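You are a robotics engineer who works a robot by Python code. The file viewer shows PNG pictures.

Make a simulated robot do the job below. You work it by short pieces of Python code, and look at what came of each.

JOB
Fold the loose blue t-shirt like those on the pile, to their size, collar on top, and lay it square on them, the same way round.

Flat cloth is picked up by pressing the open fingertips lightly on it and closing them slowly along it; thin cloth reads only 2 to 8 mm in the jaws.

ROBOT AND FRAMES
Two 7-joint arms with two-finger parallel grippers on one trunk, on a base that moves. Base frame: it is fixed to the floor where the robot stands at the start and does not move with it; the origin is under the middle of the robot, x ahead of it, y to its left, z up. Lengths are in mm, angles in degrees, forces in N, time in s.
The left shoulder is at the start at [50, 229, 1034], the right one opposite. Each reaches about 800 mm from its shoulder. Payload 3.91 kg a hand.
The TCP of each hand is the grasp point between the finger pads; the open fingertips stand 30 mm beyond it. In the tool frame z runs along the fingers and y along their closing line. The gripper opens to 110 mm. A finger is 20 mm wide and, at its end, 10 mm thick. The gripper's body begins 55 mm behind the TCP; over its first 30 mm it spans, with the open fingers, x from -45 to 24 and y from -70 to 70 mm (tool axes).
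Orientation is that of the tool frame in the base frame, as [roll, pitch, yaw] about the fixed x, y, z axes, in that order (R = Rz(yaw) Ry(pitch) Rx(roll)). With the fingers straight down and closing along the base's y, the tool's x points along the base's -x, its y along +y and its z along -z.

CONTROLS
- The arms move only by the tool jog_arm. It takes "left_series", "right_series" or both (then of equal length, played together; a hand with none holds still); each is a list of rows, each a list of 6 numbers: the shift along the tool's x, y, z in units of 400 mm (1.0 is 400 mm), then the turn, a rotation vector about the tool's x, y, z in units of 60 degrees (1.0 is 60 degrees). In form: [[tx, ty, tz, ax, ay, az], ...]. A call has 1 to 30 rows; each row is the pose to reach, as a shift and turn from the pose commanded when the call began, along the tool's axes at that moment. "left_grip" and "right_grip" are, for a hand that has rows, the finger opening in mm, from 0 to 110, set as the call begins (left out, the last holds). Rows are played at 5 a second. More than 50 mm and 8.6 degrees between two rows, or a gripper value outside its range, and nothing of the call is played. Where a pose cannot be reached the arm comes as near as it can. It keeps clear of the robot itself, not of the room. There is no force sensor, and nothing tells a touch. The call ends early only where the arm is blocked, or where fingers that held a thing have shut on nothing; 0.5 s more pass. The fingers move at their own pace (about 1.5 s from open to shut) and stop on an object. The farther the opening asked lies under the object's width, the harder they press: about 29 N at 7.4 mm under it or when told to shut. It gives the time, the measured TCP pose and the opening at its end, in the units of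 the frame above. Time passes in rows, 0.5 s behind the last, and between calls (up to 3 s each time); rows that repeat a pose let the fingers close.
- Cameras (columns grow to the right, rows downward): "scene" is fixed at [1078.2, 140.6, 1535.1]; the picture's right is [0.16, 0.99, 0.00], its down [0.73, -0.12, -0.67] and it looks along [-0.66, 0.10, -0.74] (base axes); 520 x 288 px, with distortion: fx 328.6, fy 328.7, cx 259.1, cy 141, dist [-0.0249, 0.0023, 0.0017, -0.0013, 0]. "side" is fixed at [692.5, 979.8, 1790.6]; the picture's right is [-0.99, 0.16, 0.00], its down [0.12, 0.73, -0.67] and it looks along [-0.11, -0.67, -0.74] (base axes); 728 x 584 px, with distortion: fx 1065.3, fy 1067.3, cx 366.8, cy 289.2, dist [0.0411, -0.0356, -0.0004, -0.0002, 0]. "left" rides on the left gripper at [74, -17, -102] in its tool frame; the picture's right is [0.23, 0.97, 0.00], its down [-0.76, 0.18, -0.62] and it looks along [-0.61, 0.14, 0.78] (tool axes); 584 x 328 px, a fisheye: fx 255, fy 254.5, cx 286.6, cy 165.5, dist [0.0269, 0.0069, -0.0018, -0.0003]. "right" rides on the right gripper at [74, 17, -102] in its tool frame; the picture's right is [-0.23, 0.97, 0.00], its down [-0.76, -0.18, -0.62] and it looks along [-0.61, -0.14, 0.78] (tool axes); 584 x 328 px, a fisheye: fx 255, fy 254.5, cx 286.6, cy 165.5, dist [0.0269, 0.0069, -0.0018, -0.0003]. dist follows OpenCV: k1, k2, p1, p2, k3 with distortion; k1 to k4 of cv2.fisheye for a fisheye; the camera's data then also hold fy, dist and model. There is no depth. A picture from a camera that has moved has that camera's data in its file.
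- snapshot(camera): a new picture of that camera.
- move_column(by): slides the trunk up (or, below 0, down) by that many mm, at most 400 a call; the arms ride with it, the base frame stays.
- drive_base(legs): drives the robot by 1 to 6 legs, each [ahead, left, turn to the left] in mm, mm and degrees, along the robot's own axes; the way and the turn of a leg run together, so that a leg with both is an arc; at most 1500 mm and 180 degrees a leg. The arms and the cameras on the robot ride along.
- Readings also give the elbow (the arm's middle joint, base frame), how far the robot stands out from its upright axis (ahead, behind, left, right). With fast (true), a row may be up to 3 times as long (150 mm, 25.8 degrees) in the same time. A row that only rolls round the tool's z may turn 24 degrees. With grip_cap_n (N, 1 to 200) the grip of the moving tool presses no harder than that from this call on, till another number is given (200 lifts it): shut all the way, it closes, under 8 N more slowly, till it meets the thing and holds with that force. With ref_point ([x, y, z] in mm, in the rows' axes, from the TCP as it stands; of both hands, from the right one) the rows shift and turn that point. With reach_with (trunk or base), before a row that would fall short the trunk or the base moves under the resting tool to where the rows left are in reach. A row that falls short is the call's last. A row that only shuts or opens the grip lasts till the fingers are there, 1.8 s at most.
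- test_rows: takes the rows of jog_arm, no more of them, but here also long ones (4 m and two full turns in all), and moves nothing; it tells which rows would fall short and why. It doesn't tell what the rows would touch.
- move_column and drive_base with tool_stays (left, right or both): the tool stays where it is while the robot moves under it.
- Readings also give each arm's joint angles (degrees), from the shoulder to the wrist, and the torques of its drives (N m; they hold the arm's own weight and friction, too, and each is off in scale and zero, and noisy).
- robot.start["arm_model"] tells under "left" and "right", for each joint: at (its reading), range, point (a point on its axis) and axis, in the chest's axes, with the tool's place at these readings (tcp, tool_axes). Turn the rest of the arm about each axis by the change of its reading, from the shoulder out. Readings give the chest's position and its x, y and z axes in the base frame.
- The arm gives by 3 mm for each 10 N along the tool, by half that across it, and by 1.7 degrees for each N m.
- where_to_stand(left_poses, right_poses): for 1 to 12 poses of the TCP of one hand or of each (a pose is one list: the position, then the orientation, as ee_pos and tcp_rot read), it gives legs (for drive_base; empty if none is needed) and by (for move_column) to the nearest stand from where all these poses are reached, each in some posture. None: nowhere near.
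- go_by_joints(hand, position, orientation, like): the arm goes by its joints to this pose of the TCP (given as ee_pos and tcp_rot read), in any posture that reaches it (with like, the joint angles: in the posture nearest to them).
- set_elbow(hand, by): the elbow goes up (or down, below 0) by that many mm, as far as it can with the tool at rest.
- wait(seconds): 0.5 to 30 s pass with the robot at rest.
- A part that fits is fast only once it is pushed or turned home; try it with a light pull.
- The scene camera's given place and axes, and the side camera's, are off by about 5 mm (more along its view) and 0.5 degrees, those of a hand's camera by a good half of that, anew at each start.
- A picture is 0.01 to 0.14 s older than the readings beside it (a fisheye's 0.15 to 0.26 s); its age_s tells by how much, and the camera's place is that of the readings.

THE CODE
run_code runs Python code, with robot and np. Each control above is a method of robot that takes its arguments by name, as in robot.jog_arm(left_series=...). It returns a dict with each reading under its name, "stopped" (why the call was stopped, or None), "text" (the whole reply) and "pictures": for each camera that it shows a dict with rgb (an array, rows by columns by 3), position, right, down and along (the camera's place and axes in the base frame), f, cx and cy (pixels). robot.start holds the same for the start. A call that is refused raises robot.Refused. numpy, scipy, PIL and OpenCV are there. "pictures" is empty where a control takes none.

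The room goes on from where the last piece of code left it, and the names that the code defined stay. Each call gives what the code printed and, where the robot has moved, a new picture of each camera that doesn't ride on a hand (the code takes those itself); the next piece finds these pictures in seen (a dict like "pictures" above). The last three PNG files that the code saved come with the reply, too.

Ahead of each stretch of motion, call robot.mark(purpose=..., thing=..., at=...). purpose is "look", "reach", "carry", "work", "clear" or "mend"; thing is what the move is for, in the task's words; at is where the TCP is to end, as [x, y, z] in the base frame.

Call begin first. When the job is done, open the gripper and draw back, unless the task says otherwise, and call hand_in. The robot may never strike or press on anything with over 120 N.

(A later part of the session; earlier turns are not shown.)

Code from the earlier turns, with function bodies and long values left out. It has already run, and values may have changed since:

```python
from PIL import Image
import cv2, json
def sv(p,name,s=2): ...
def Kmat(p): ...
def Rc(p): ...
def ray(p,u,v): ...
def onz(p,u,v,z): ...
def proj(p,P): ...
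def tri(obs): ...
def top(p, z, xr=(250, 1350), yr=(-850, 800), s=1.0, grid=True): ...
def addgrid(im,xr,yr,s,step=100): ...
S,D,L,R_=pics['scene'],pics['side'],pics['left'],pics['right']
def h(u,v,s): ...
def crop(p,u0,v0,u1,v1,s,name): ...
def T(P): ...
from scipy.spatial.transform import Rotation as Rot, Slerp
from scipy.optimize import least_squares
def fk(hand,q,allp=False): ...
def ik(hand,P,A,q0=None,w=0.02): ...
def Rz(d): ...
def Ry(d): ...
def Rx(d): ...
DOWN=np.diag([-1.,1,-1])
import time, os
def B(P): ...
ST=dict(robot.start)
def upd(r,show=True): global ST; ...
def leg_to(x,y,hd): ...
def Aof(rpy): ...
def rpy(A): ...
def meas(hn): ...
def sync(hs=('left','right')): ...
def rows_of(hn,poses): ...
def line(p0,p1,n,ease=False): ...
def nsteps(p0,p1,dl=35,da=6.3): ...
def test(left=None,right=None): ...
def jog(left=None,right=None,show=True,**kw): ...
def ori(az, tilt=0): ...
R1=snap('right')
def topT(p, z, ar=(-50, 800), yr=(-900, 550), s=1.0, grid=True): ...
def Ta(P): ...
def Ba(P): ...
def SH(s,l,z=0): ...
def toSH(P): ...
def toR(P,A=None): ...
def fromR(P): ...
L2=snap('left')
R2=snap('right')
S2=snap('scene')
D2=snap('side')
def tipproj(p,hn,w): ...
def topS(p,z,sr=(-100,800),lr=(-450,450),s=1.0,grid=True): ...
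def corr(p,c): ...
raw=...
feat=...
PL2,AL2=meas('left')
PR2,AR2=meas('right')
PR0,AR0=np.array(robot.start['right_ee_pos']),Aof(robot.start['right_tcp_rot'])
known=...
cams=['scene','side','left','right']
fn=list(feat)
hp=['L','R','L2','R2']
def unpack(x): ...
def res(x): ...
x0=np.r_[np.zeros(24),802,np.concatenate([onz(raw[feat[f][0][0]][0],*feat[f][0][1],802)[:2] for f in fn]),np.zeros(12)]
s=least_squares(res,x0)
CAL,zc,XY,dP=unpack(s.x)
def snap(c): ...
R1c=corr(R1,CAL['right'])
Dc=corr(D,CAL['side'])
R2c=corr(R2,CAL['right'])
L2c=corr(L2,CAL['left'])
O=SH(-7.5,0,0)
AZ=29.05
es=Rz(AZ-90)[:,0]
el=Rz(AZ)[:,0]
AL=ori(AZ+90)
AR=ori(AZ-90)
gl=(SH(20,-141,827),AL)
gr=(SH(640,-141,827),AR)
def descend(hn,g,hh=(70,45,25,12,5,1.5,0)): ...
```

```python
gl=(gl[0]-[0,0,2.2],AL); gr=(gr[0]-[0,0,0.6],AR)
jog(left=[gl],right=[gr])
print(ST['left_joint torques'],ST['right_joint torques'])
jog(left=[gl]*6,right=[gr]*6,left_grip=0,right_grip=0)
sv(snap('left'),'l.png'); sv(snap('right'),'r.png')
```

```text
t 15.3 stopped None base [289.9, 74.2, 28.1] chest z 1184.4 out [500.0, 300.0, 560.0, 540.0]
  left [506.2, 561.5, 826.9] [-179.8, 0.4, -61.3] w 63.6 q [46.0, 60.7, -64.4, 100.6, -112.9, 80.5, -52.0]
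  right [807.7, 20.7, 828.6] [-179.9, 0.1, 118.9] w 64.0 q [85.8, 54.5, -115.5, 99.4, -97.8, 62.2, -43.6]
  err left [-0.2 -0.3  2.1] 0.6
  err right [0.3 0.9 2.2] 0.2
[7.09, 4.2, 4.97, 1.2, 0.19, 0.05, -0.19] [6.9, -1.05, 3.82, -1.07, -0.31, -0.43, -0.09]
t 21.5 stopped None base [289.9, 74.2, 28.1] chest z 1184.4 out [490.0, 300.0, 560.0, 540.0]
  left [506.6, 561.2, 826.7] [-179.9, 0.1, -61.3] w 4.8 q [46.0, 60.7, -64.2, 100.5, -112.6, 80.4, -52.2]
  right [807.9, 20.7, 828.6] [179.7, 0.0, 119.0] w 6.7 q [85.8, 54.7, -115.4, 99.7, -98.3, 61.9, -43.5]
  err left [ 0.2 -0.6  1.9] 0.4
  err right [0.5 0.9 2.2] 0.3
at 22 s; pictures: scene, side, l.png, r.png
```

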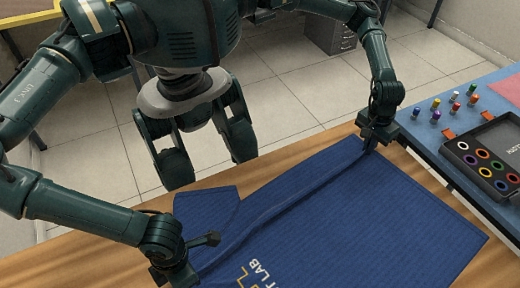

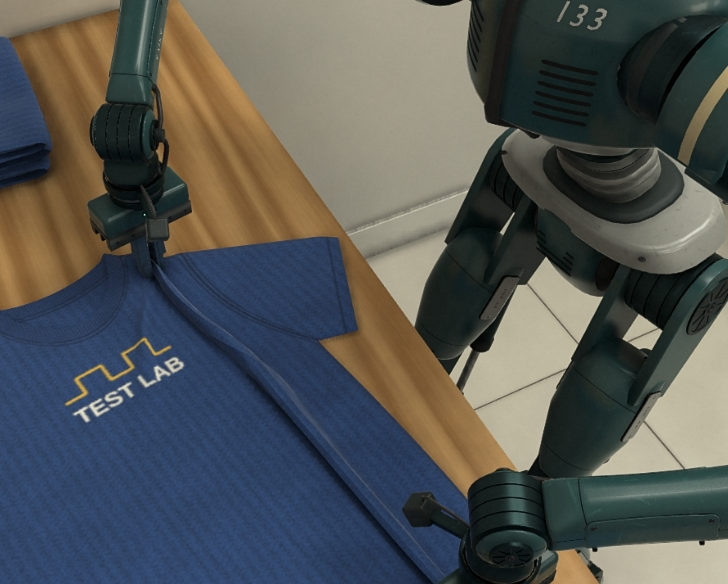

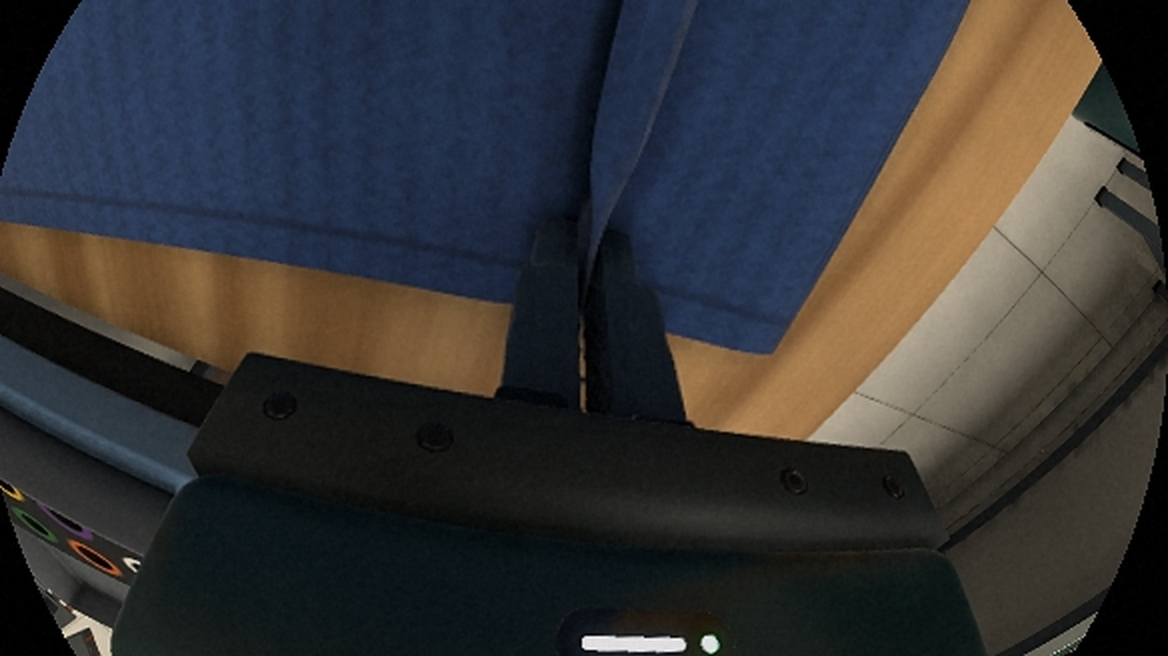

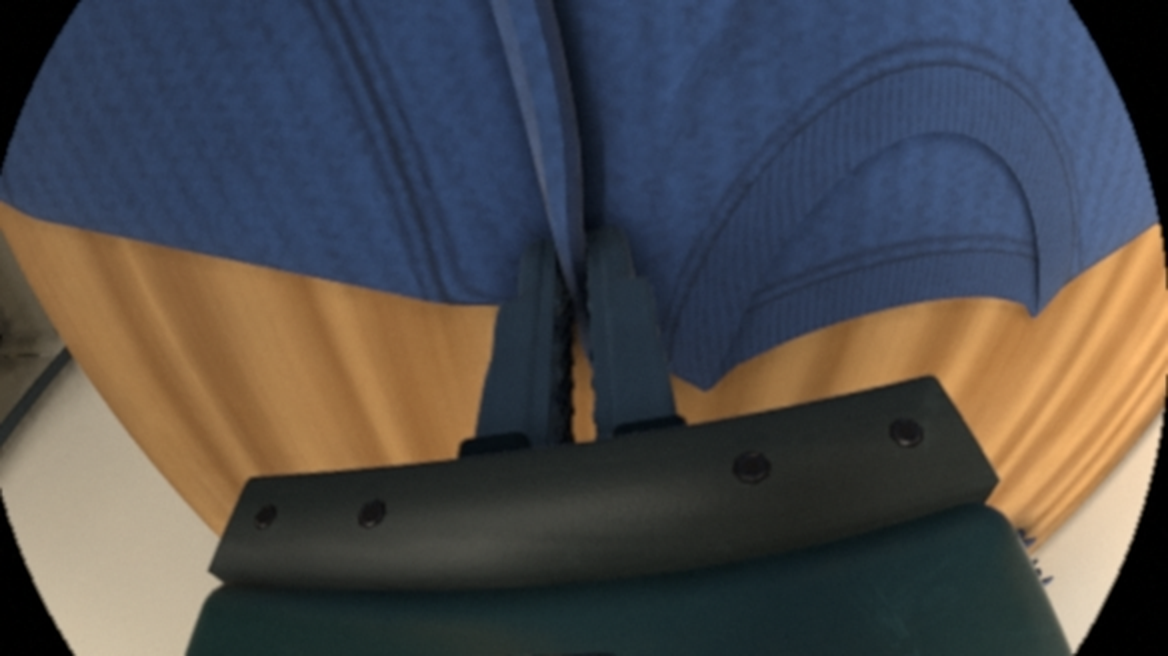

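```python
import scipy.sparse as sp, copy
from scipy.spatial import Delaunay, cKDTree
half=[(0,249),(414,252),(395,297),(530,382),(640,214),(685,92),(700,72),(682,35)]
poly=np.array(half+[(678,0)]+[(s_,-l_) for s_,l_ in half[::-1]],float)
def mkmesh(hs=23.5):
    pts=[]
    for a,b in zip(poly,np.roll(poly,-1,0)):
        n=max(1,int(round(np.linalg.norm(b-a)/hs))); pts+=[a+(b-a)*i/n for i in range(n)]
    cp=poly.astype(np.float32)
    for i in range(1,32):
        for j in range(-17,18):
            p=(i*hs,j*hs)
            if cv2.pointPolygonTest(cp,p,True)>0.5*hs: pts.append(np.array(p))
    U=np.array(pts); tr=Delaunay(U+np.random.RandomState(0).randn(*U.shape)*0.01).simplices
    ar=0.5*np.abs((U[tr[:,1],0]-U[tr[:,0],0])*(U[tr[:,2],1]-U[tr[:,0],1])-(U[tr[:,1],1]-U[tr[:,0],1])*(U[tr[:,2],0]-U[tr[:,0],0]))
    k=np.array([cv2.pointPolygonTest(cp,tuple(U[t].mean(0)),True)>1 for t in tr])&(ar>20)
    tr=tr[k]; sg=(U[tr[:,1],0]-U[tr[:,0],0])*(U[tr[:,2],1]-U[tr[:,0],1])-(U[tr[:,1],1]-U[tr[:,0],1])*(U[tr[:,2],0]-U[tr[:,0],0])
    tr[sg<0]=tr[sg<0][:,::-1]
    return U,tr
class Cloth:
    def __init__(s,ell=14,mu=0.5,muc=0.4,thick=4.,drag=4.):
        s.U,s.T=mkmesh(); U,Tt=s.U,s.T; n=len(U); s.n=n; s.mu=mu; s.muc=muc; s.th=thick; s.drag=drag
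        E={}
        for t in Tt:
            for i in range(3): E.setdefault(tuple(sorted((t[i],t[(i+1)%3]))),[]).append(t[(i+2)%3])
        e=np.array(list(E)); m=len(e); s.e=e
        s.D=sp.csr_matrix((np.r_[np.ones(m),-np.ones(m)],(np.r_[:m,:m],np.r_[e[:,0],e[:,1]])),(m,n)); s.Dt=s.D.T.tocsr()
        s.L0=np.linalg.norm(s.D@U,axis=1)
        def cot(a,b): return (a@b)/abs(a[0]*b[1]-a[1]*b[0])
        r_,c_,v_=[],[],[]; k=0
        for (i,j),o in E.items():
            if len(o)<2: continue
            x0,x1,x2,x3=U[i],U[j],U[o[0]],U[o[1]]; e0=x1-x0
            c01,c02,c03,c04=cot(e0,x2-x0),cot(e0,x3-x0),cot(-e0,x2-x1),cot(-e0,x3-x1)
            A=.5*(abs(e0[0]*(x2-x0)[1]-e0[1]*(x2-x0)[0])+abs(e0[0]*(x3-x0)[1]-e0[1]*(x3-x0)[0]))
            r_+=[k]*4; c_+=[i,j,o[0],o[1]]; v_+=list(np.array([c03+c04,c01+c02,-c01-c03,-c02-c04])*np.sqrt(1/A)); k+=1
        K=sp.csr_matrix((v_,(r_,c_)),(k,n)); s.Q=(K.T@K).tocsr()*(ell**3*9810/23.5**2)
        s.Lap=(s.Dt@s.D).tocsr()
        s.x=np.c_[U,np.full(n,thick/2)]; s.v=np.zeros((n,3)); s.pins=[]; s.floor=lambda x:np.zeros(len(x)); s.dt=4e-4
        bd=np.array([k for k,o in E.items() if len(o)<2]); nb=len(bd)
        s.Sm=sp.vstack([sp.identity(n),sp.csr_matrix((np.full(2*nb,.5),(np.r_[:nb,:nb],np.r_[bd[:,0],bd[:,1]])),(nb,n))]).tocsr(); s.US=s.Sm@U; s.UT=U[Tt].mean(1)
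    def contacts(s):
        x=s.x; p=s.Sm@x; tv=x[s.T]; c=tv.mean(1)
        pr=cKDTree(p).sparse_distance_matrix(cKDTree(c),21,output_type='ndarray'); i,j=pr['i'],pr['j']
        k=((s.US[i]-s.UT[j])**2).sum(1)>33**2; i,j=i[k],j[k]
        if len(i)==0: s.J=None; return
        a=tv[j,0]; e1=tv[j,1]-a; e2=tv[j,2]-a; d=p[i]-a; dot=lambda u,v:np.einsum('ij,ij->i',u,v)
        a11,a12,a22,b1,b2=dot(e1,e1),dot(e1,e2),dot(e2,e2),dot(d,e1),dot(d,e2); det=a11*a22-a12**2+1e-9
        u=(a22*b1-a12*b2)/det; v=(a11*b2-a12*b1)/det; W=np.c_[1-u-v,u,v]; k=W.min(1)>-0.15
        W=np.clip(W[k],0,1); W/=W.sum(1,keepdims=True); i,j=i[k],j[k]
        r=p[i]-np.einsum('ij,ijk->ik',W,tv[j]); ds=np.linalg.norm(r,axis=1); k=ds<s.th+4
        i,j,W,r,ds=i[k],j[k],W[k],r[k],ds[k]; m=len(i)
        if m==0: s.J=None; return
        s.N=r/(ds[:,None]+1e-9)
        s.J=(s.Sm[i]-sp.csr_matrix((W.ravel(),(np.repeat(np.arange(m),3),s.T[j].ravel())),(m,s.n))).tocsr(); s.Jt=s.J.T.tocsr()
    def run(s,T,pinf=None):
        dt=s.dt; ns=int(T/dt); dot=lambda u,v:np.einsum('ij,ij->i',u,v)
        for it in range(ns):
            x,v=s.x,s.v
            if it%12==0:
                s.contacts(); fl=s.floor(x)+s.th/2
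                if pinf: 
                    idx,tg=pinf(min(1,(it+12)/ns)); pv=(tg-x[idx])/(12*dt)
            d=s.D@x; L=np.sqrt(dot(d,d)); f=-(s.Dt@(d*(9e5*(1-s.L0/L))[:,None]))-s.Q@x-8*(s.Lap@v)-s.drag*v; f[:,2]-=9810
            if s.J is not None:
                g=s.th-dot(s.J@x,s.N); rv=s.J@v; vn=dot(rv,s.N); fn=np.where(g>0,np.maximum(1.5e5*g-60*vn,0),0)
                vt=rv-vn[:,None]*s.N; c=np.minimum(150,s.muc*fn/(np.sqrt(dot(vt,vt))+1e-6)); f+=s.Jt@(fn[:,None]*s.N-c[:,None]*vt)
            v+=dt*f
            g=fl-x[:,2]; k=(g>v[:,2]*dt)&(g<12)
            dv=np.where(k,np.minimum(g/dt,30)-v[:,2],0); dv=np.maximum(dv,0); v[:,2]+=dv
            v[:,:2]*=np.maximum(0,1-s.mu*dv/(np.hypot(v[:,0],v[:,1])+1e-9))[:,None]
            if pinf: v[idx]=pv
            x+=dt*v
    def pinch(s,tips,w=64,T=0.6):   # tips: list of (P,A), P = point between the fingertips
        s.pins=[]; a=[];b=[]
        for P,A in tips:
            q=(s.x-P)@A; k=np.where((abs(q[:,0])<14)&(abs(q[:,1])<w/2+9)&(abs(q[:,2])<30))[0]; q=q[k]
            lay=np.clip(-q[:,2],0,12); y=q[:,1]
            s.pins.append([k,q.copy(),lay])
        def shape(q,lay,t):
            ph=t*np.radians(84); y=q[:,1]; hgt=(w/2-abs(y)).clip(-0,None)*np.sin(ph); yy=np.sign(y)*(np.minimum(abs(y),w/2)*np.cos(ph)+(abs(y)-w/2).clip(0,None)+lay*0.8*np.sin(ph)*np.minimum(1,abs(y)/12))
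            return np.c_[q[:,0],yy,q[:,2]-hgt]
        idx=np.concatenate([p[0] for p in s.pins])
        s.run(T,lambda t:(idx,np.vstack([P+shape(q,lay,t)@A.T for (k,q,lay),(P,A) in zip(s.pins,tips)])))
        s.loc=[shape(q,lay,1) for k,q,lay in s.pins]; s.idx=idx; s.tips=tips
    def move(s,paths,dtr=0.2):
        for row in zip(*paths):
            a=s.x[s.idx].copy(); b=np.vstack([P+q@A.T for q,(P,A) in zip(s.loc,row)]); s.run(dtr,lambda t:(s.idx,a+(b-a)*t)); s.tips=row
def draw(x,c,view,sc=0.5,size=(440,420),ctr=(350,0,100)):
    az,elv=view; R=(Rx(-(90-elv))@Rz(-az)); q=(x-np.array(ctr))@R.T; im=np.full((size[1],size[0],3),235,np.uint8)
    uv=np.c_[size[0]/2+q[:,0]*sc,size[1]/2-q[:,1]*sc]; tq=q[c.T]; nn=np.cross(tq[:,1]-tq[:,0],tq[:,2]-tq[:,0]); nn/=np.linalg.norm(nn,axis=1,keepdims=True)
    for t in np.argsort(tq[:,:,2].mean(1)):
        s_,l_=c.UT[t]; col=np.array([60,90,220.]) if abs(l_)<141 else (np.array([230,70,60.]) if l_<0 else np.array([50,180,70.]))
        if np.hypot(s_-680,l_)<85: col=np.array([240,200,40.])
        if nn[t,2]<0: col=col*0.5+90
        cv2.fillConvexPoly(im,(uv[c.T[t]]*16).astype(np.int32),(col*(0.45+0.55*abs(nn[t]@[0.3,0.4,0.866]))).tolist(),cv2.LINE_AA,4)
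    return im
c=Cloth(); print(c.n,len(c.T)); t0=time.time()
# model frame: x = s, y = l; tool: closing along y
def mo(tilt=0): return Rx(tilt)@DOWN   # tilt>0: fingers point to +l
c.pinch([(np.array([20,-141,2.]),mo()),(np.array([640,-141,2.]),mo())]); print(time.time()-t0,[len(p[0]) for p in c.pins])
c0=copy.deepcopy(c)
Image.fromarray(np.hstack([draw(c.x,c,(0,90)),draw(c.x,c,(90,35))])).save('a.png')
```

```text
739 1363
0.32276034355163574 [3, 3]
at 22 s; pictures: a.png
```

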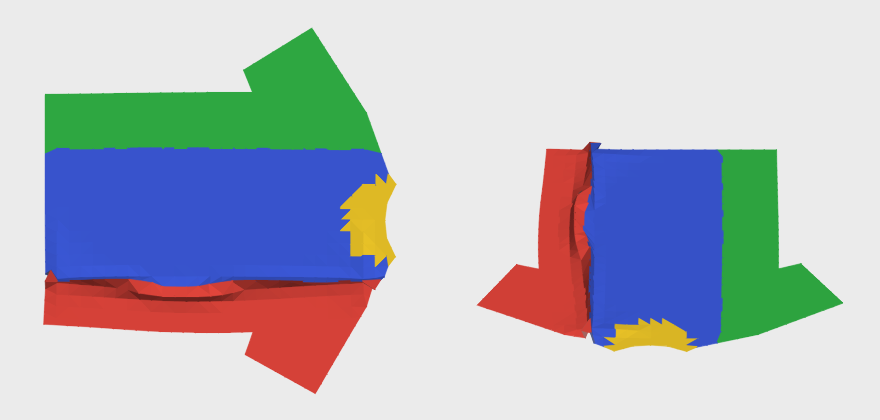

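```python
from scipy.interpolate import PchipInterpolator
def keys(K,step=28,n=None,wts=None):
    K=np.array(K,float); w=np.ones(K.shape[1]) if wts is None else np.array(wts)
    d=np.r_[0,np.cumsum(np.linalg.norm(np.diff(K*w,axis=0),axis=1))]; f=PchipInterpolator(d,K)
    n=n or int(np.ceil(d[-1]/step))+1; t=np.arange(1,n+1)/n; t=0.65*t+0.35*(0.5-0.5*np.cos(np.pi*t))
    return f(t*d[-1])
def simfold(c,K,s0=20,s1=640,frames=None,ev=5):
    ks=keys(K)
    for i,(l,z,tl) in enumerate(ks):
        c.move([[(np.array([s0,l,z]),mo(tl))],[(np.array([s1,l,z]),mo(tl))]])
        if frames is not None and i%ev==ev-1: frames.append(draw(c.x,c,(80,20),0.45,(330,240),(350,0,100)))
    return len(ks)
def sheet(fr,name,nc=4):
    hh=max(f.shape[0] for f in fr); ww=max(f.shape[1] for f in fr); nr=(len(fr)+nc-1)//nc; im=np.full((nr*hh,nc*ww,3),255,np.uint8)
    for i,f in enumerate(fr): im[i//nc*hh:i//nc*hh+f.shape[0],i%nc*ww:i%nc*ww+f.shape[1]]=f
    Image.fromarray(im).save(name)
t0=time.time(); c=copy.deepcopy(c0); fr=[]
n=simfold(c,[(-141,2,0),(-100,90,0),(20,225,0),(40,240,0),(20,222,5),(-90,110,25),(-205,20,35)],18,642,fr,3)
c.run(1.0); fr+=[draw(c.x,c,(0,90),0.4,(330,240)),draw(c.x,c,(0,-90),0.4,(330,240))]
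c1=copy.deepcopy(c); sheet(fr,'a.png'); print(n,time.time()-t0)
def at(c,s_,l_): 
    d=((c.U-[s_,l_])**2).sum(1); k=np.argsort(d)[:4]; M=np.linalg.lstsq(np.c_[c.U[k]-[s_,l_],np.ones(4)],c.x[k],rcond=None)[0]; return M[2]
print([at(c,s_,l_).round() for s_ in (20,330,640) for l_ in (-141,141)])
```

```text
24 4.8029866218566895
[array([  22., -218.,   11.]), array([20., 48.,  2.]), array([ 330., -219.,    9.]), array([330.,  48.,   2.]), array([ 634., -220.,   27.]), array([640.,  48.,   2.])]
at 22 s; pictures: a.png
```

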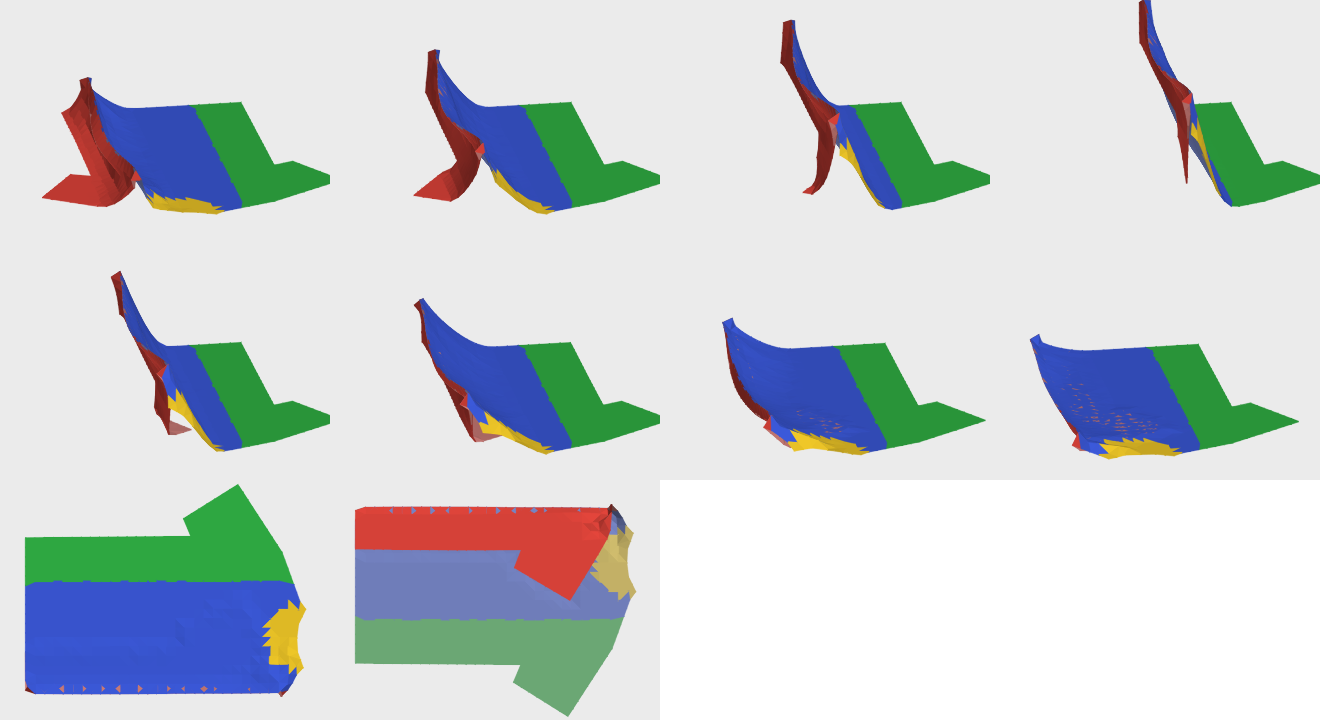

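```python
def step2(c,fr=None):
    l2=at(c,330,141)[1]; hinge=l2-275
    c.pinch([(np.array([20,l2,2.]),mo()),(np.array([640,l2,2.]),mo())])
    K=[(l2,2,0),(l2-60,110,0),(hinge+90,220,0),(hinge+45,238,0),(hinge+65,218,0),(hinge+175,110,-12),(hinge+258,20,-25)]
    simfold(c,K,18,642,fr,3); c.run(1.0)
def step3(c,fr=None,ins=18,sm=345):
    a=at(c,sm,-141); b=at(c,sm,141); k=abs(c.x[:,0]-a[0])<15; y0=c.x[k,1].min()+ins; y1=c.x[k,1].max()-ins; s_=a[0]
    A=Rz(90)@DOWN
    c.pinch([(np.array([s_,y0,2.]),A),(np.array([s_,y1,2.]),A)],w=70)
    ks=keys([(0,2,0),(0,200,30),(0,370,70),(0,372,70)],25)
    for i,(ds,z,tl) in enumerate(ks):
        At=Ry(-tl)@A; c.move([[(np.array([s_+ds,y0-2,z]),At)],[(np.array([s_+ds,y1+2,z]),At)]])
        if fr is not None and i%4==3: fr.append(draw(c.x,c,(20,10),0.5,(330,240),(350,-80,170)))
    row=c.tips; c.move([[row[0]]*4,[row[1]]*4])
    if fr is not None: fr.append(draw(c.x,c,(0,5),0.5,(330,240),(350,-80,170)))
    ks=keys([(0,372,70),(-40,320,70),(-170,180,60),(-330,30,45)],25)
    for i,(ds,z,tl) in enumerate(ks):
        At=Ry(-tl)@A; c.move([[(np.array([s_+ds,y0-2,z]),At)],[(np.array([s_+ds,y1+2,z]),At)]])
        if fr is not None and i%7==5: fr.append(draw(c.x,c,(10,10),0.5,(330,240),(250,-80,170)))
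    c.run(1.0)
def views(c,sc=0.6):
    m=(c.x.min(0)+c.x.max(0))/2
    return [draw(c.x,c,v,sc,(330,240),m) for v in ((0,90),(0,-90),(30,25))]
def inner(c,sc=0.6):
    d=copy.copy(c); k=abs(c.UT[:,1])>141; d.T=c.T[k]; d.UT=c.UT[k]; m=(c.x.min(0)+c.x.max(0))/2
    return draw(c.x,d,(0,90),sc,(330,240),m)
t0=time.time(); c=copy.deepcopy(c1); fr=[]; step2(c,fr); fr=fr[:8]+views(c,0.43); c2=copy.deepcopy(c); sheet(fr,'a.png'); print(np.ptp(c.x,axis=0))
fr=[]; step3(c,fr); fr+=views(c)+[inner(c)]; sheet(fr,'b.png'); print(np.ptp(c.x,axis=0),time.time()-t0,[len(p[0]) for p in c.pins])
```

```text
[683.33077422 288.74829317  39.40065502]
[335.0175075  351.03028822  59.71642024] 17.874672651290894 [8, 8]
at 22 s; pictures: a.png, b.png
```

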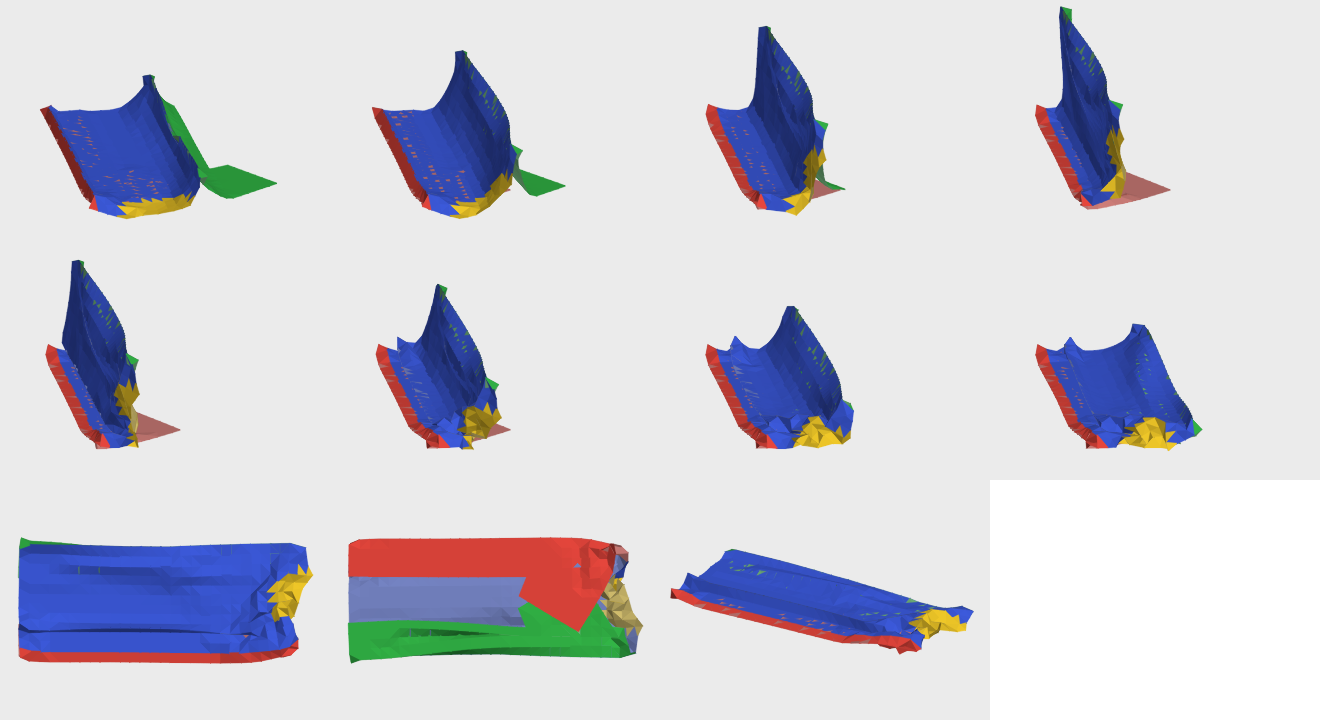

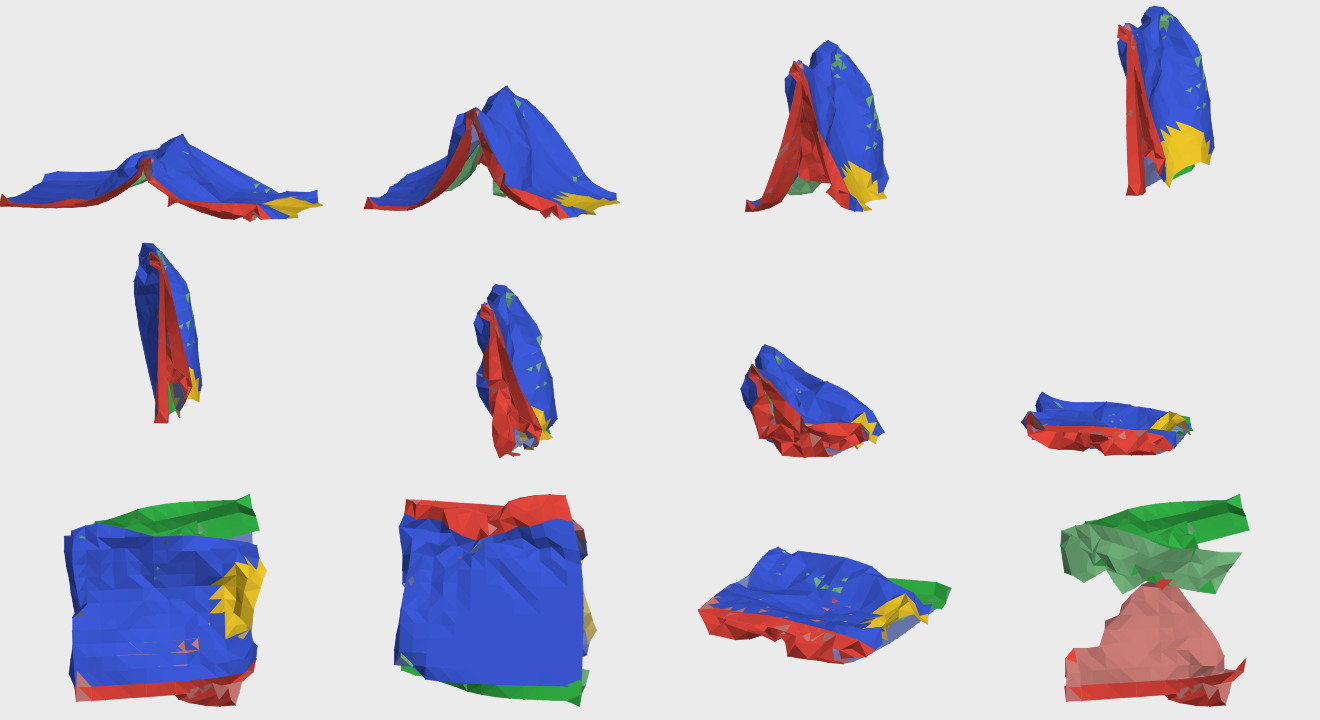

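```python
def contacts2(s):
    x=s.x; p=s.Sm@x; tv=x[s.T]; c=tv.mean(1); dot=lambda u,v:np.einsum('ij,ij->i',u,v)
    if not hasattr(s,'side'): s.side=np.zeros((len(p),len(c)),np.int8); s.last=(np.array([],int),np.array([],int))
    pr=cKDTree(p).sparse_distance_matrix(cKDTree(c),21,output_type='ndarray'); i,j=pr['i'],pr['j']
    k=((s.US[i]-s.UT[j])**2).sum(1)>25**2; i,j=i[k],j[k]
    E1=tv[:,1]-tv[:,0]; E2=tv[:,2]-tv[:,0]; NN=np.cross(E1,E2); NN/=np.linalg.norm(NN,axis=1,keepdims=True)+1e-9
    e1,e2=E1[j],E2[j]; d=p[i]-tv[j,0]
    a11,a12,a22,b1,b2=dot(e1,e1),dot(e1,e2),dot(e2,e2),dot(d,e1),dot(d,e2); det=a11*a22-a12**2+1e-9
    u=(a22*b1-a12*b2)/det; v=(a11*b2-a12*b1)/det; W=np.c_[1-u-v,u,v]; dn=dot(d,NN[j]); k=(W.min(1)>-0.04)&(abs(dn)<s.th+5)
    i,j,W,dn=i[k],j[k],W[k],dn[k]; old=s.side[i,j]; sg=np.where((old!=0)&(abs(dn)<2),old,np.where(dn>0,1,-1)).astype(np.int8)
    s.side[s.last]=0; s.side[i,j]=sg; s.last=(i,j); m=len(i)
    if m==0: s.J=None; return
    s.N=NN[j]*sg[:,None]
    s.J=(s.Sm[i]-sp.csr_matrix((W.ravel(),(np.repeat(np.arange(m),3),s.T[j].ravel())),(m,s.n))).tocsr(); s.Jt=s.J.T.tocsr()
def run2(s,T,pinf=None):
    dt=s.dt; ns=int(T/dt); dot=lambda u,v:np.einsum('ij,ij->i',u,v)
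    for it in range(ns):
        x,v=s.x,s.v
        if it%8==0:
            s.contacts(); fl=s.floor(x)+s.th/2
            if pinf: idx,tg=pinf(min(1,(it+8)/ns)); pv=(tg-x[idx])/(8*dt)
        d=s.D@x; L=np.sqrt(dot(d,d)); f=-(s.Dt@(d*(7e5*(1-s.L0/L))[:,None]))-s.Q@x-20*(s.Lap@v)-s.drag*v; f[:,2]-=9810
        if s.J is not None:
            g=s.th-dot(s.J@x,s.N); rv=s.J@v; vn=dot(rv,s.N); fn=np.where(g>0,np.maximum(3e4*g*(1+0.3*g)-100*vn*np.minimum(g,1),0),0)
            vt=rv-vn[:,None]*s.N; c=np.minimum(250,s.muc*fn/(np.sqrt(dot(vt,vt))+1e-6)); f+=s.Jt@(fn[:,None]*s.N-c[:,None]*vt)
        v+=dt*f
        g=fl-x[:,2]; k=(g>v[:,2]*dt)&(g<12)
        dv=np.maximum(np.where(k,np.minimum(g/dt,30)-v[:,2],0),0); v[:,2]+=dv
        v[:,:2]*=np.maximum(0,1-s.mu*dv/(np.hypot(v[:,0],v[:,1])+1e-9))[:,None]
        if pinf: v[idx]=pv
        x+=dt*v
def pinch2(s,tips,w=64,T=0.8,shift=(0,0,0)):
    s.pins=[]; shift=np.array(shift,float)
    for P,A in tips:
        q=(s.x-P)@A; k=np.where((abs(q[:,0])<14)&(abs(q[:,1])<w/2+9)&(abs(q[:,2])<30))[0]; q=q[k]
        s.pins.append([k,q.copy(),np.clip(-q[:,2],0,12)])
    def shape(q,lay,t):
        ph=t*np.radians(85); y=q[:,1]; hgt=(w/2-abs(y)).clip(0,None)*np.sin(ph)
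        yy=np.sign(y)*(np.minimum(abs(y),w/2)*np.cos(ph)+(abs(y)-w/2).clip(0,None)+(2+lay*0.8)*np.sin(ph)*np.minimum(1,abs(y)/12))
        return np.c_[q[:,0],yy,q[:,2]-hgt]
    idx=np.concatenate([p[0] for p in s.pins]); fr_=lambda t:(1-np.cos(t*np.radians(85)))/(1-np.cos(np.radians(85)))
    s.run(T,lambda t:(idx,np.vstack([P+shift*fr_(t)+shape(q,lay,t)@A.T for (k,q,lay),(P,A) in zip(s.pins,tips)])))
    s.loc=[shape(q,lay,1) for k,q,lay in s.pins]; s.idx=idx; s.tips=[(P+shift,A) for P,A in tips]
Cloth.contacts=contacts2; Cloth.run=run2; Cloth.pinch=pinch2
def start(**kw):
    c=Cloth(**kw); c.pinch([(np.array([20,-141,2.]),mo()),(np.array([640,-141,2.]),mo())]); return c
K1=[(-141,2,0),(-100,90,0),(20,225,0),(40,240,0),(20,222,5),(-90,110,25),(-205,20,45)]
def step2(c,fr=None):
    l2=at(c,330,141)[1]; hinge=l2-275
    c.pinch([(np.array([20,l2,2.]),mo()),(np.array([640,l2,2.]),mo())],shift=(0,-28,0))
    K=[(l2-28,2,0),(l2-70,100,0),(hinge+120,195,0),(hinge+50,228,0),(hinge+70,215,0),(hinge+190,120,-20),(hinge+250,20,-40)]
    simfold(c,K,19,641,fr,3); c.run(1.0)
t0=time.time(); c=start(); simfold(c,K1,19,641); c.run(1.0); c1=copy.deepcopy(c); fr=views(c,0.3)[:1]
step2(c,fr); fr=fr[:9]+views(c,0.43); c2=copy.deepcopy(c); sheet(fr,'a.png'); print(np.ptp(c.x,axis=0))
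fr=[]; step3(c,fr); fr+=views(c)+[inner(c)]; sheet(fr,'b.png'); print(np.ptp(c.x,axis=0),time.time()-t0,[len(p[0]) for p in c.pins])
```

```text
[695.84581349 299.30232055  30.96086333]
[337.5771948  387.42557437  70.07009963] 28.25485110282898 [8, 8]
at 22 s; pictures: a.png, b.png
```

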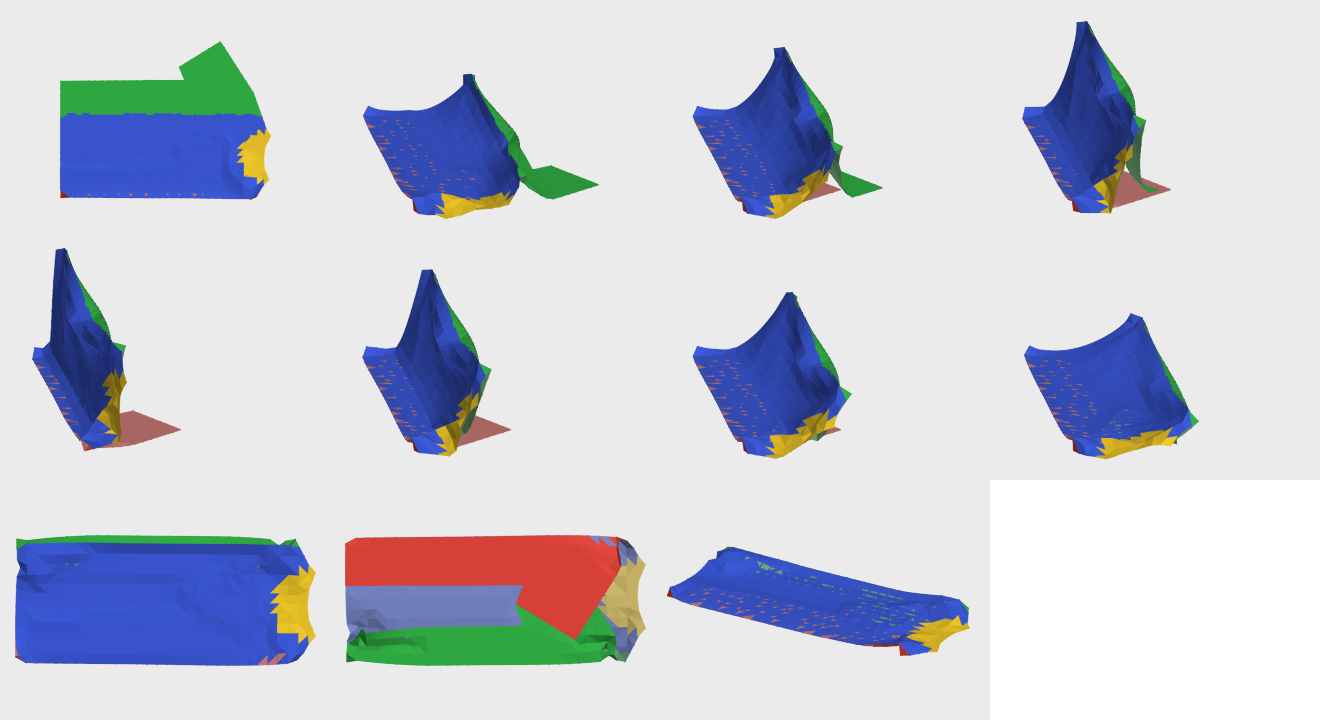

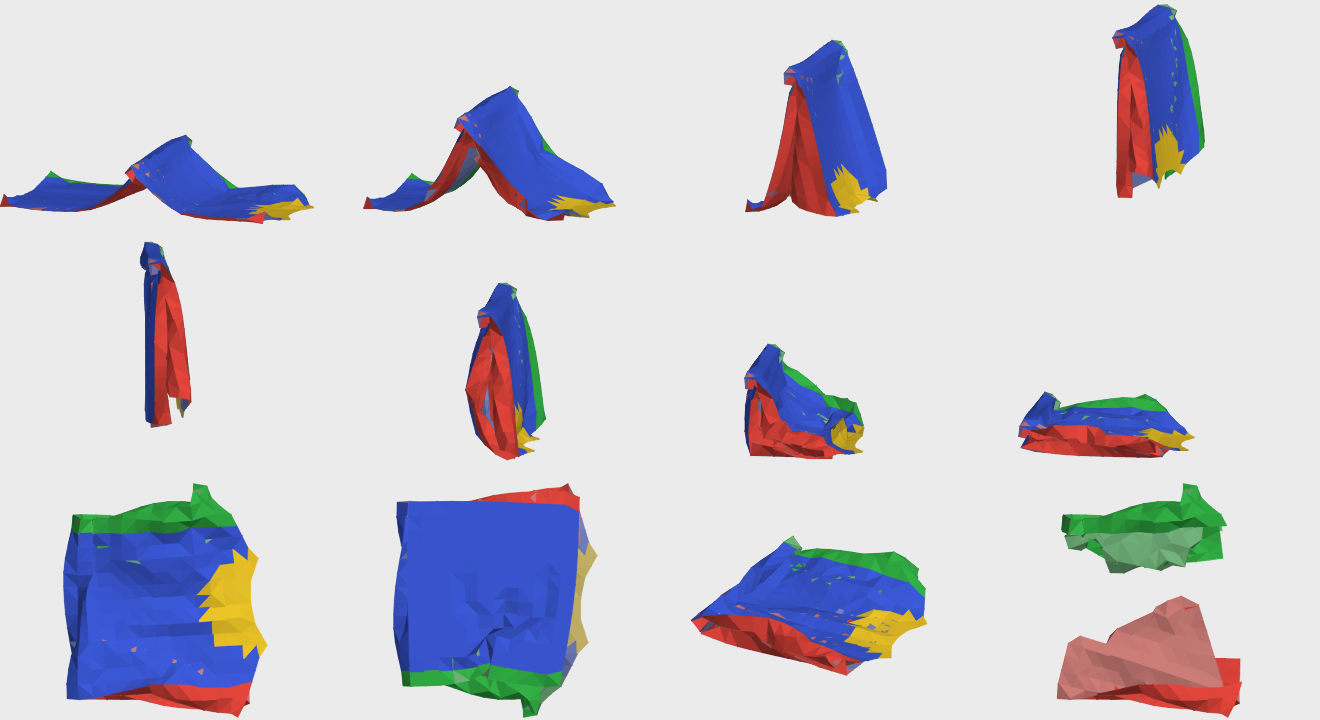

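```python
def strip(face_up=True,lf=141,**kw):
    c=Cloth(**kw); s_,l_=c.U.T; x=np.zeros((c.n,3)); x[:,0]=s_; a=abs(l_); r=np.where(l_<0,4.5,4.5); hlf=np.pi*r/2
    ph=np.clip((a-(lf-hlf))/r,0,np.pi); y=np.minimum(a,lf-hlf)+r*np.sin(ph)-(a-lf-hlf).clip(0,None); z=r*(1-np.cos(ph))
    z=z+np.where(l_<0,1,-1)*np.clip((a-lf-30)/60,0,1)*2.3
    x[:,1]=np.sign(l_)*y; x[:,2]=z+2
    if face_up: x[:,2]=15.5-x[:,2]
    else: x[:,1]*=-1
    c.x=x; c.run(0.8); return c
def widths(c):
    x=c.x; lo,hi=x[:,0].min(),x[:,0].max()
    return [int(np.ptp(x[(x[:,0]>=a)&(x[:,0]<=a+(hi-lo)/4),1])) for a in np.linspace(lo,hi,5)[:4]],int(hi-lo),int(x[:,2].max())
def hang_lay(c,s_,y0,y1,A,fr,sg=1,tl0=0):
    ks=keys([(0,2,tl0),(0,200,tl0+(70-tl0)*.5),(0,370,70),(0,372,70)],28)
    for ds,z,tl in ks:
        At=Ry(-tl*sg)@A; c.move([[(np.array([s_+ds,y0,z]),At)],[(np.array([s_+ds,y1,z]),At)]])
    row=c.tips; c.move([[row[0]]*6,[row[1]]*6])
    fr.append(draw(c.x,c,(90*sg,0),0.55,(330,240),(s_,0,210)))
    for ds,z,tl in keys([(0,372,70),(-40,320,70),(-190,190,60),(-350,30,55)],28):
        At=Ry(-tl*sg)@A; c.move([[(np.array([s_+ds*sg,y0,z]),At)],[(np.array([s_+ds*sg,y1,z]),At)]])
    c.run(1.0)
t0=time.time(); cs=strip(ell=11,thick=3.5); print(np.ptp(cs.x,axis=0)); fr=[]
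for ins in (20,50,80):
    c=copy.deepcopy(cs); A=Rz(90)@DOWN; y1=137-ins
    c.pinch([(np.array([340,-y1,2.]),A),(np.array([340,y1,2.]),A)],w=70)
    hang_lay(c,340,-y1-1,y1+1,A,fr); v=views(c); fr+=[v[0],v[2],inner(c)]; print(ins,widths(c),time.time()-t0)
sheet(fr,'a.png')
```

```text
[700.39654594 282.10629007  22.44729704]
20 ([285, 282, 299, 286], 344, 59) 15.848598957061768
50 ([283, 281, 276, 267], 333, 62) 30.318708419799805
80 ([282, 276, 282, 277], 340, 58) 44.33816409111023
at 22 s; pictures: a.png
```

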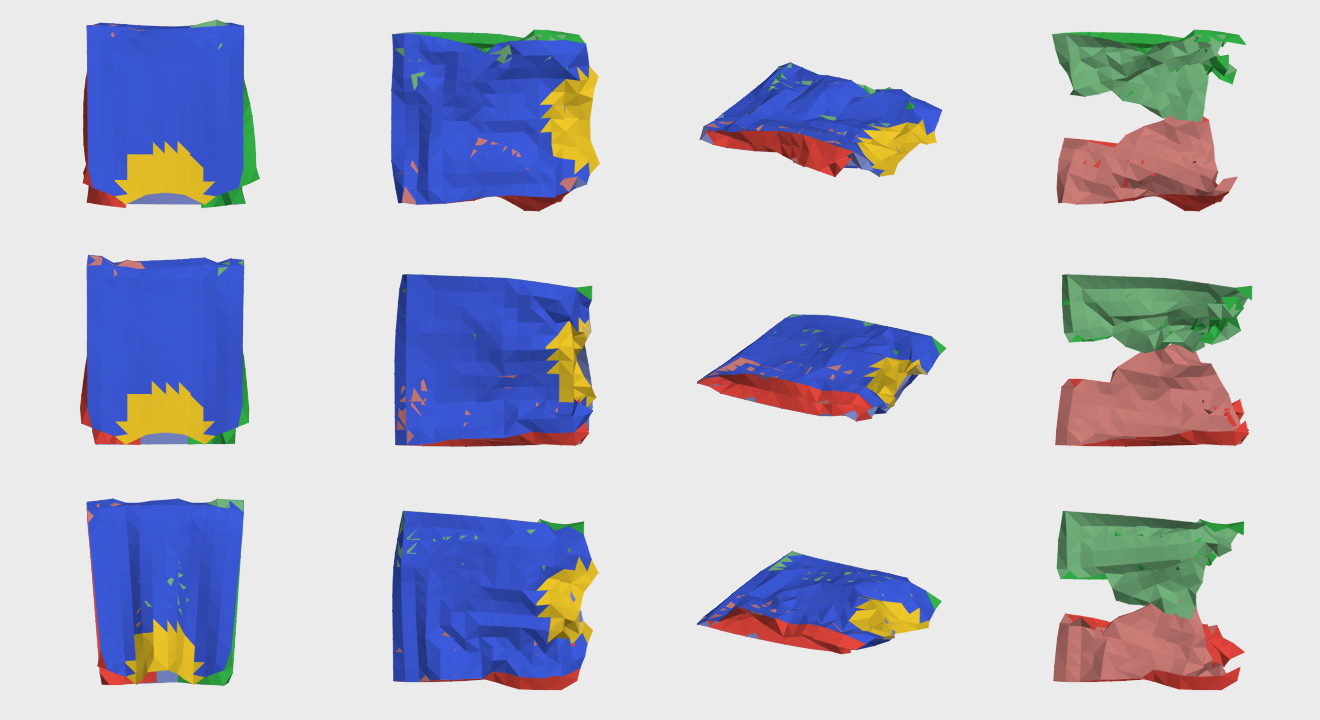

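```python
ZT={'left':796.7,'right':798.6}   # fingertip height on the cloth, as each arm reckons it
def tippose(hn,s_,l,z,tl,A0):
    A=Rot.from_rotvec(es*np.radians(tl)).as_matrix()@A0
    return (SH(s_,l,ZT[hn]+z)-30*A[:,2],A)
def foldrows(ks,sl,sr):
    sl=np.broadcast_to(sl,len(ks)); sr=np.broadcast_to(sr,len(ks))
    return [tippose('left',a,l,z,tl,AL) for a,(l,z,tl) in zip(sl,ks)],[tippose('right',a,l,z,tl,AR) for a,(l,z,tl) in zip(sr,ks)]
k1=keys([(-141,-2,0),(-125,45,0),(-70,135,5),(10,222,12),(40,242,15)],27)
k2=keys([(40,242,15),(15,220,16),(-95,112,30),(-205,20,42)],27)
n=len(k1); ten=np.minimum(1,np.arange(1,n+1)/4)*2
a1,b1=foldrows(k1,20-ten,640+ten); a2,b2=foldrows(k2,18,642)
print(len(k1),len(k2)); test(a1+a2,b1+b2)
```

```text
13 14
every row is in reach
at 22 s; pictures: scene, side
```

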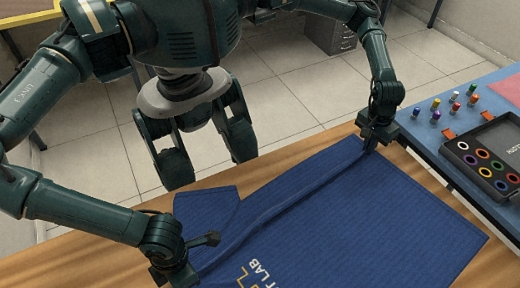

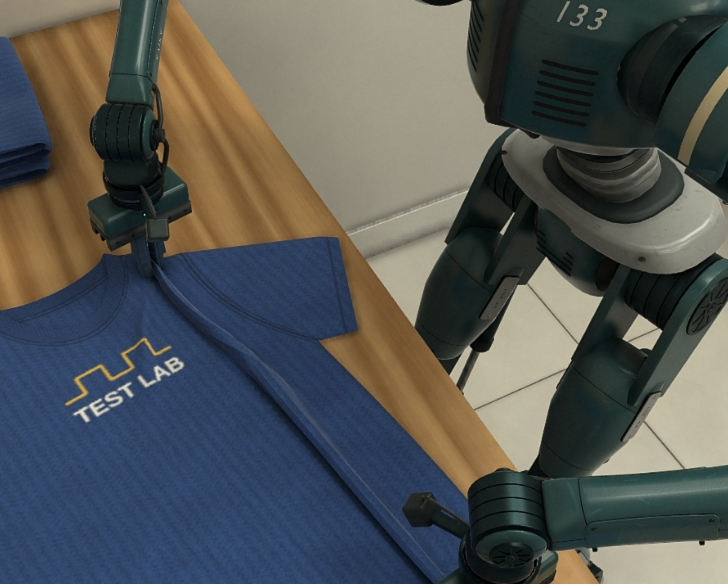

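```python
robot.mark(purpose='work',thing='loose blue t-shirt (fold the near side under)',at=b2[-1][0].tolist())
r=jog(left=a1,right=b1)
sv(snap('left'),'l.png'); sv(snap('right'),'r.png'); sv(snap('scene'),'s.png',3)
```

```text
t 24.7 stopped None base [289.9, 74.2, 28.1] chest z 1184.2 out [650.0, 300.0, 500.0, 490.0]
  left [656.9, 646.4, 1068.4] [-164.7, 0.2, -61.2] w 4.4 q [78.3, 44.0, -56.7, 74.2, -112.6, 97.6, -66.1]
  right [959.8, 102.3, 1069.4] [164.9, -0.1, 119.2] w 4.1 q [104.2, 41.7, -101.3, 71.9, -86.5, 78.3, -61.3]
  err left [ 0.1 -1.2  0.7] 0.4
  err right [-0.   0.2 -0.2] 0.2
at 27 s; pictures: scene, side, l.png, r.png, s.png
```

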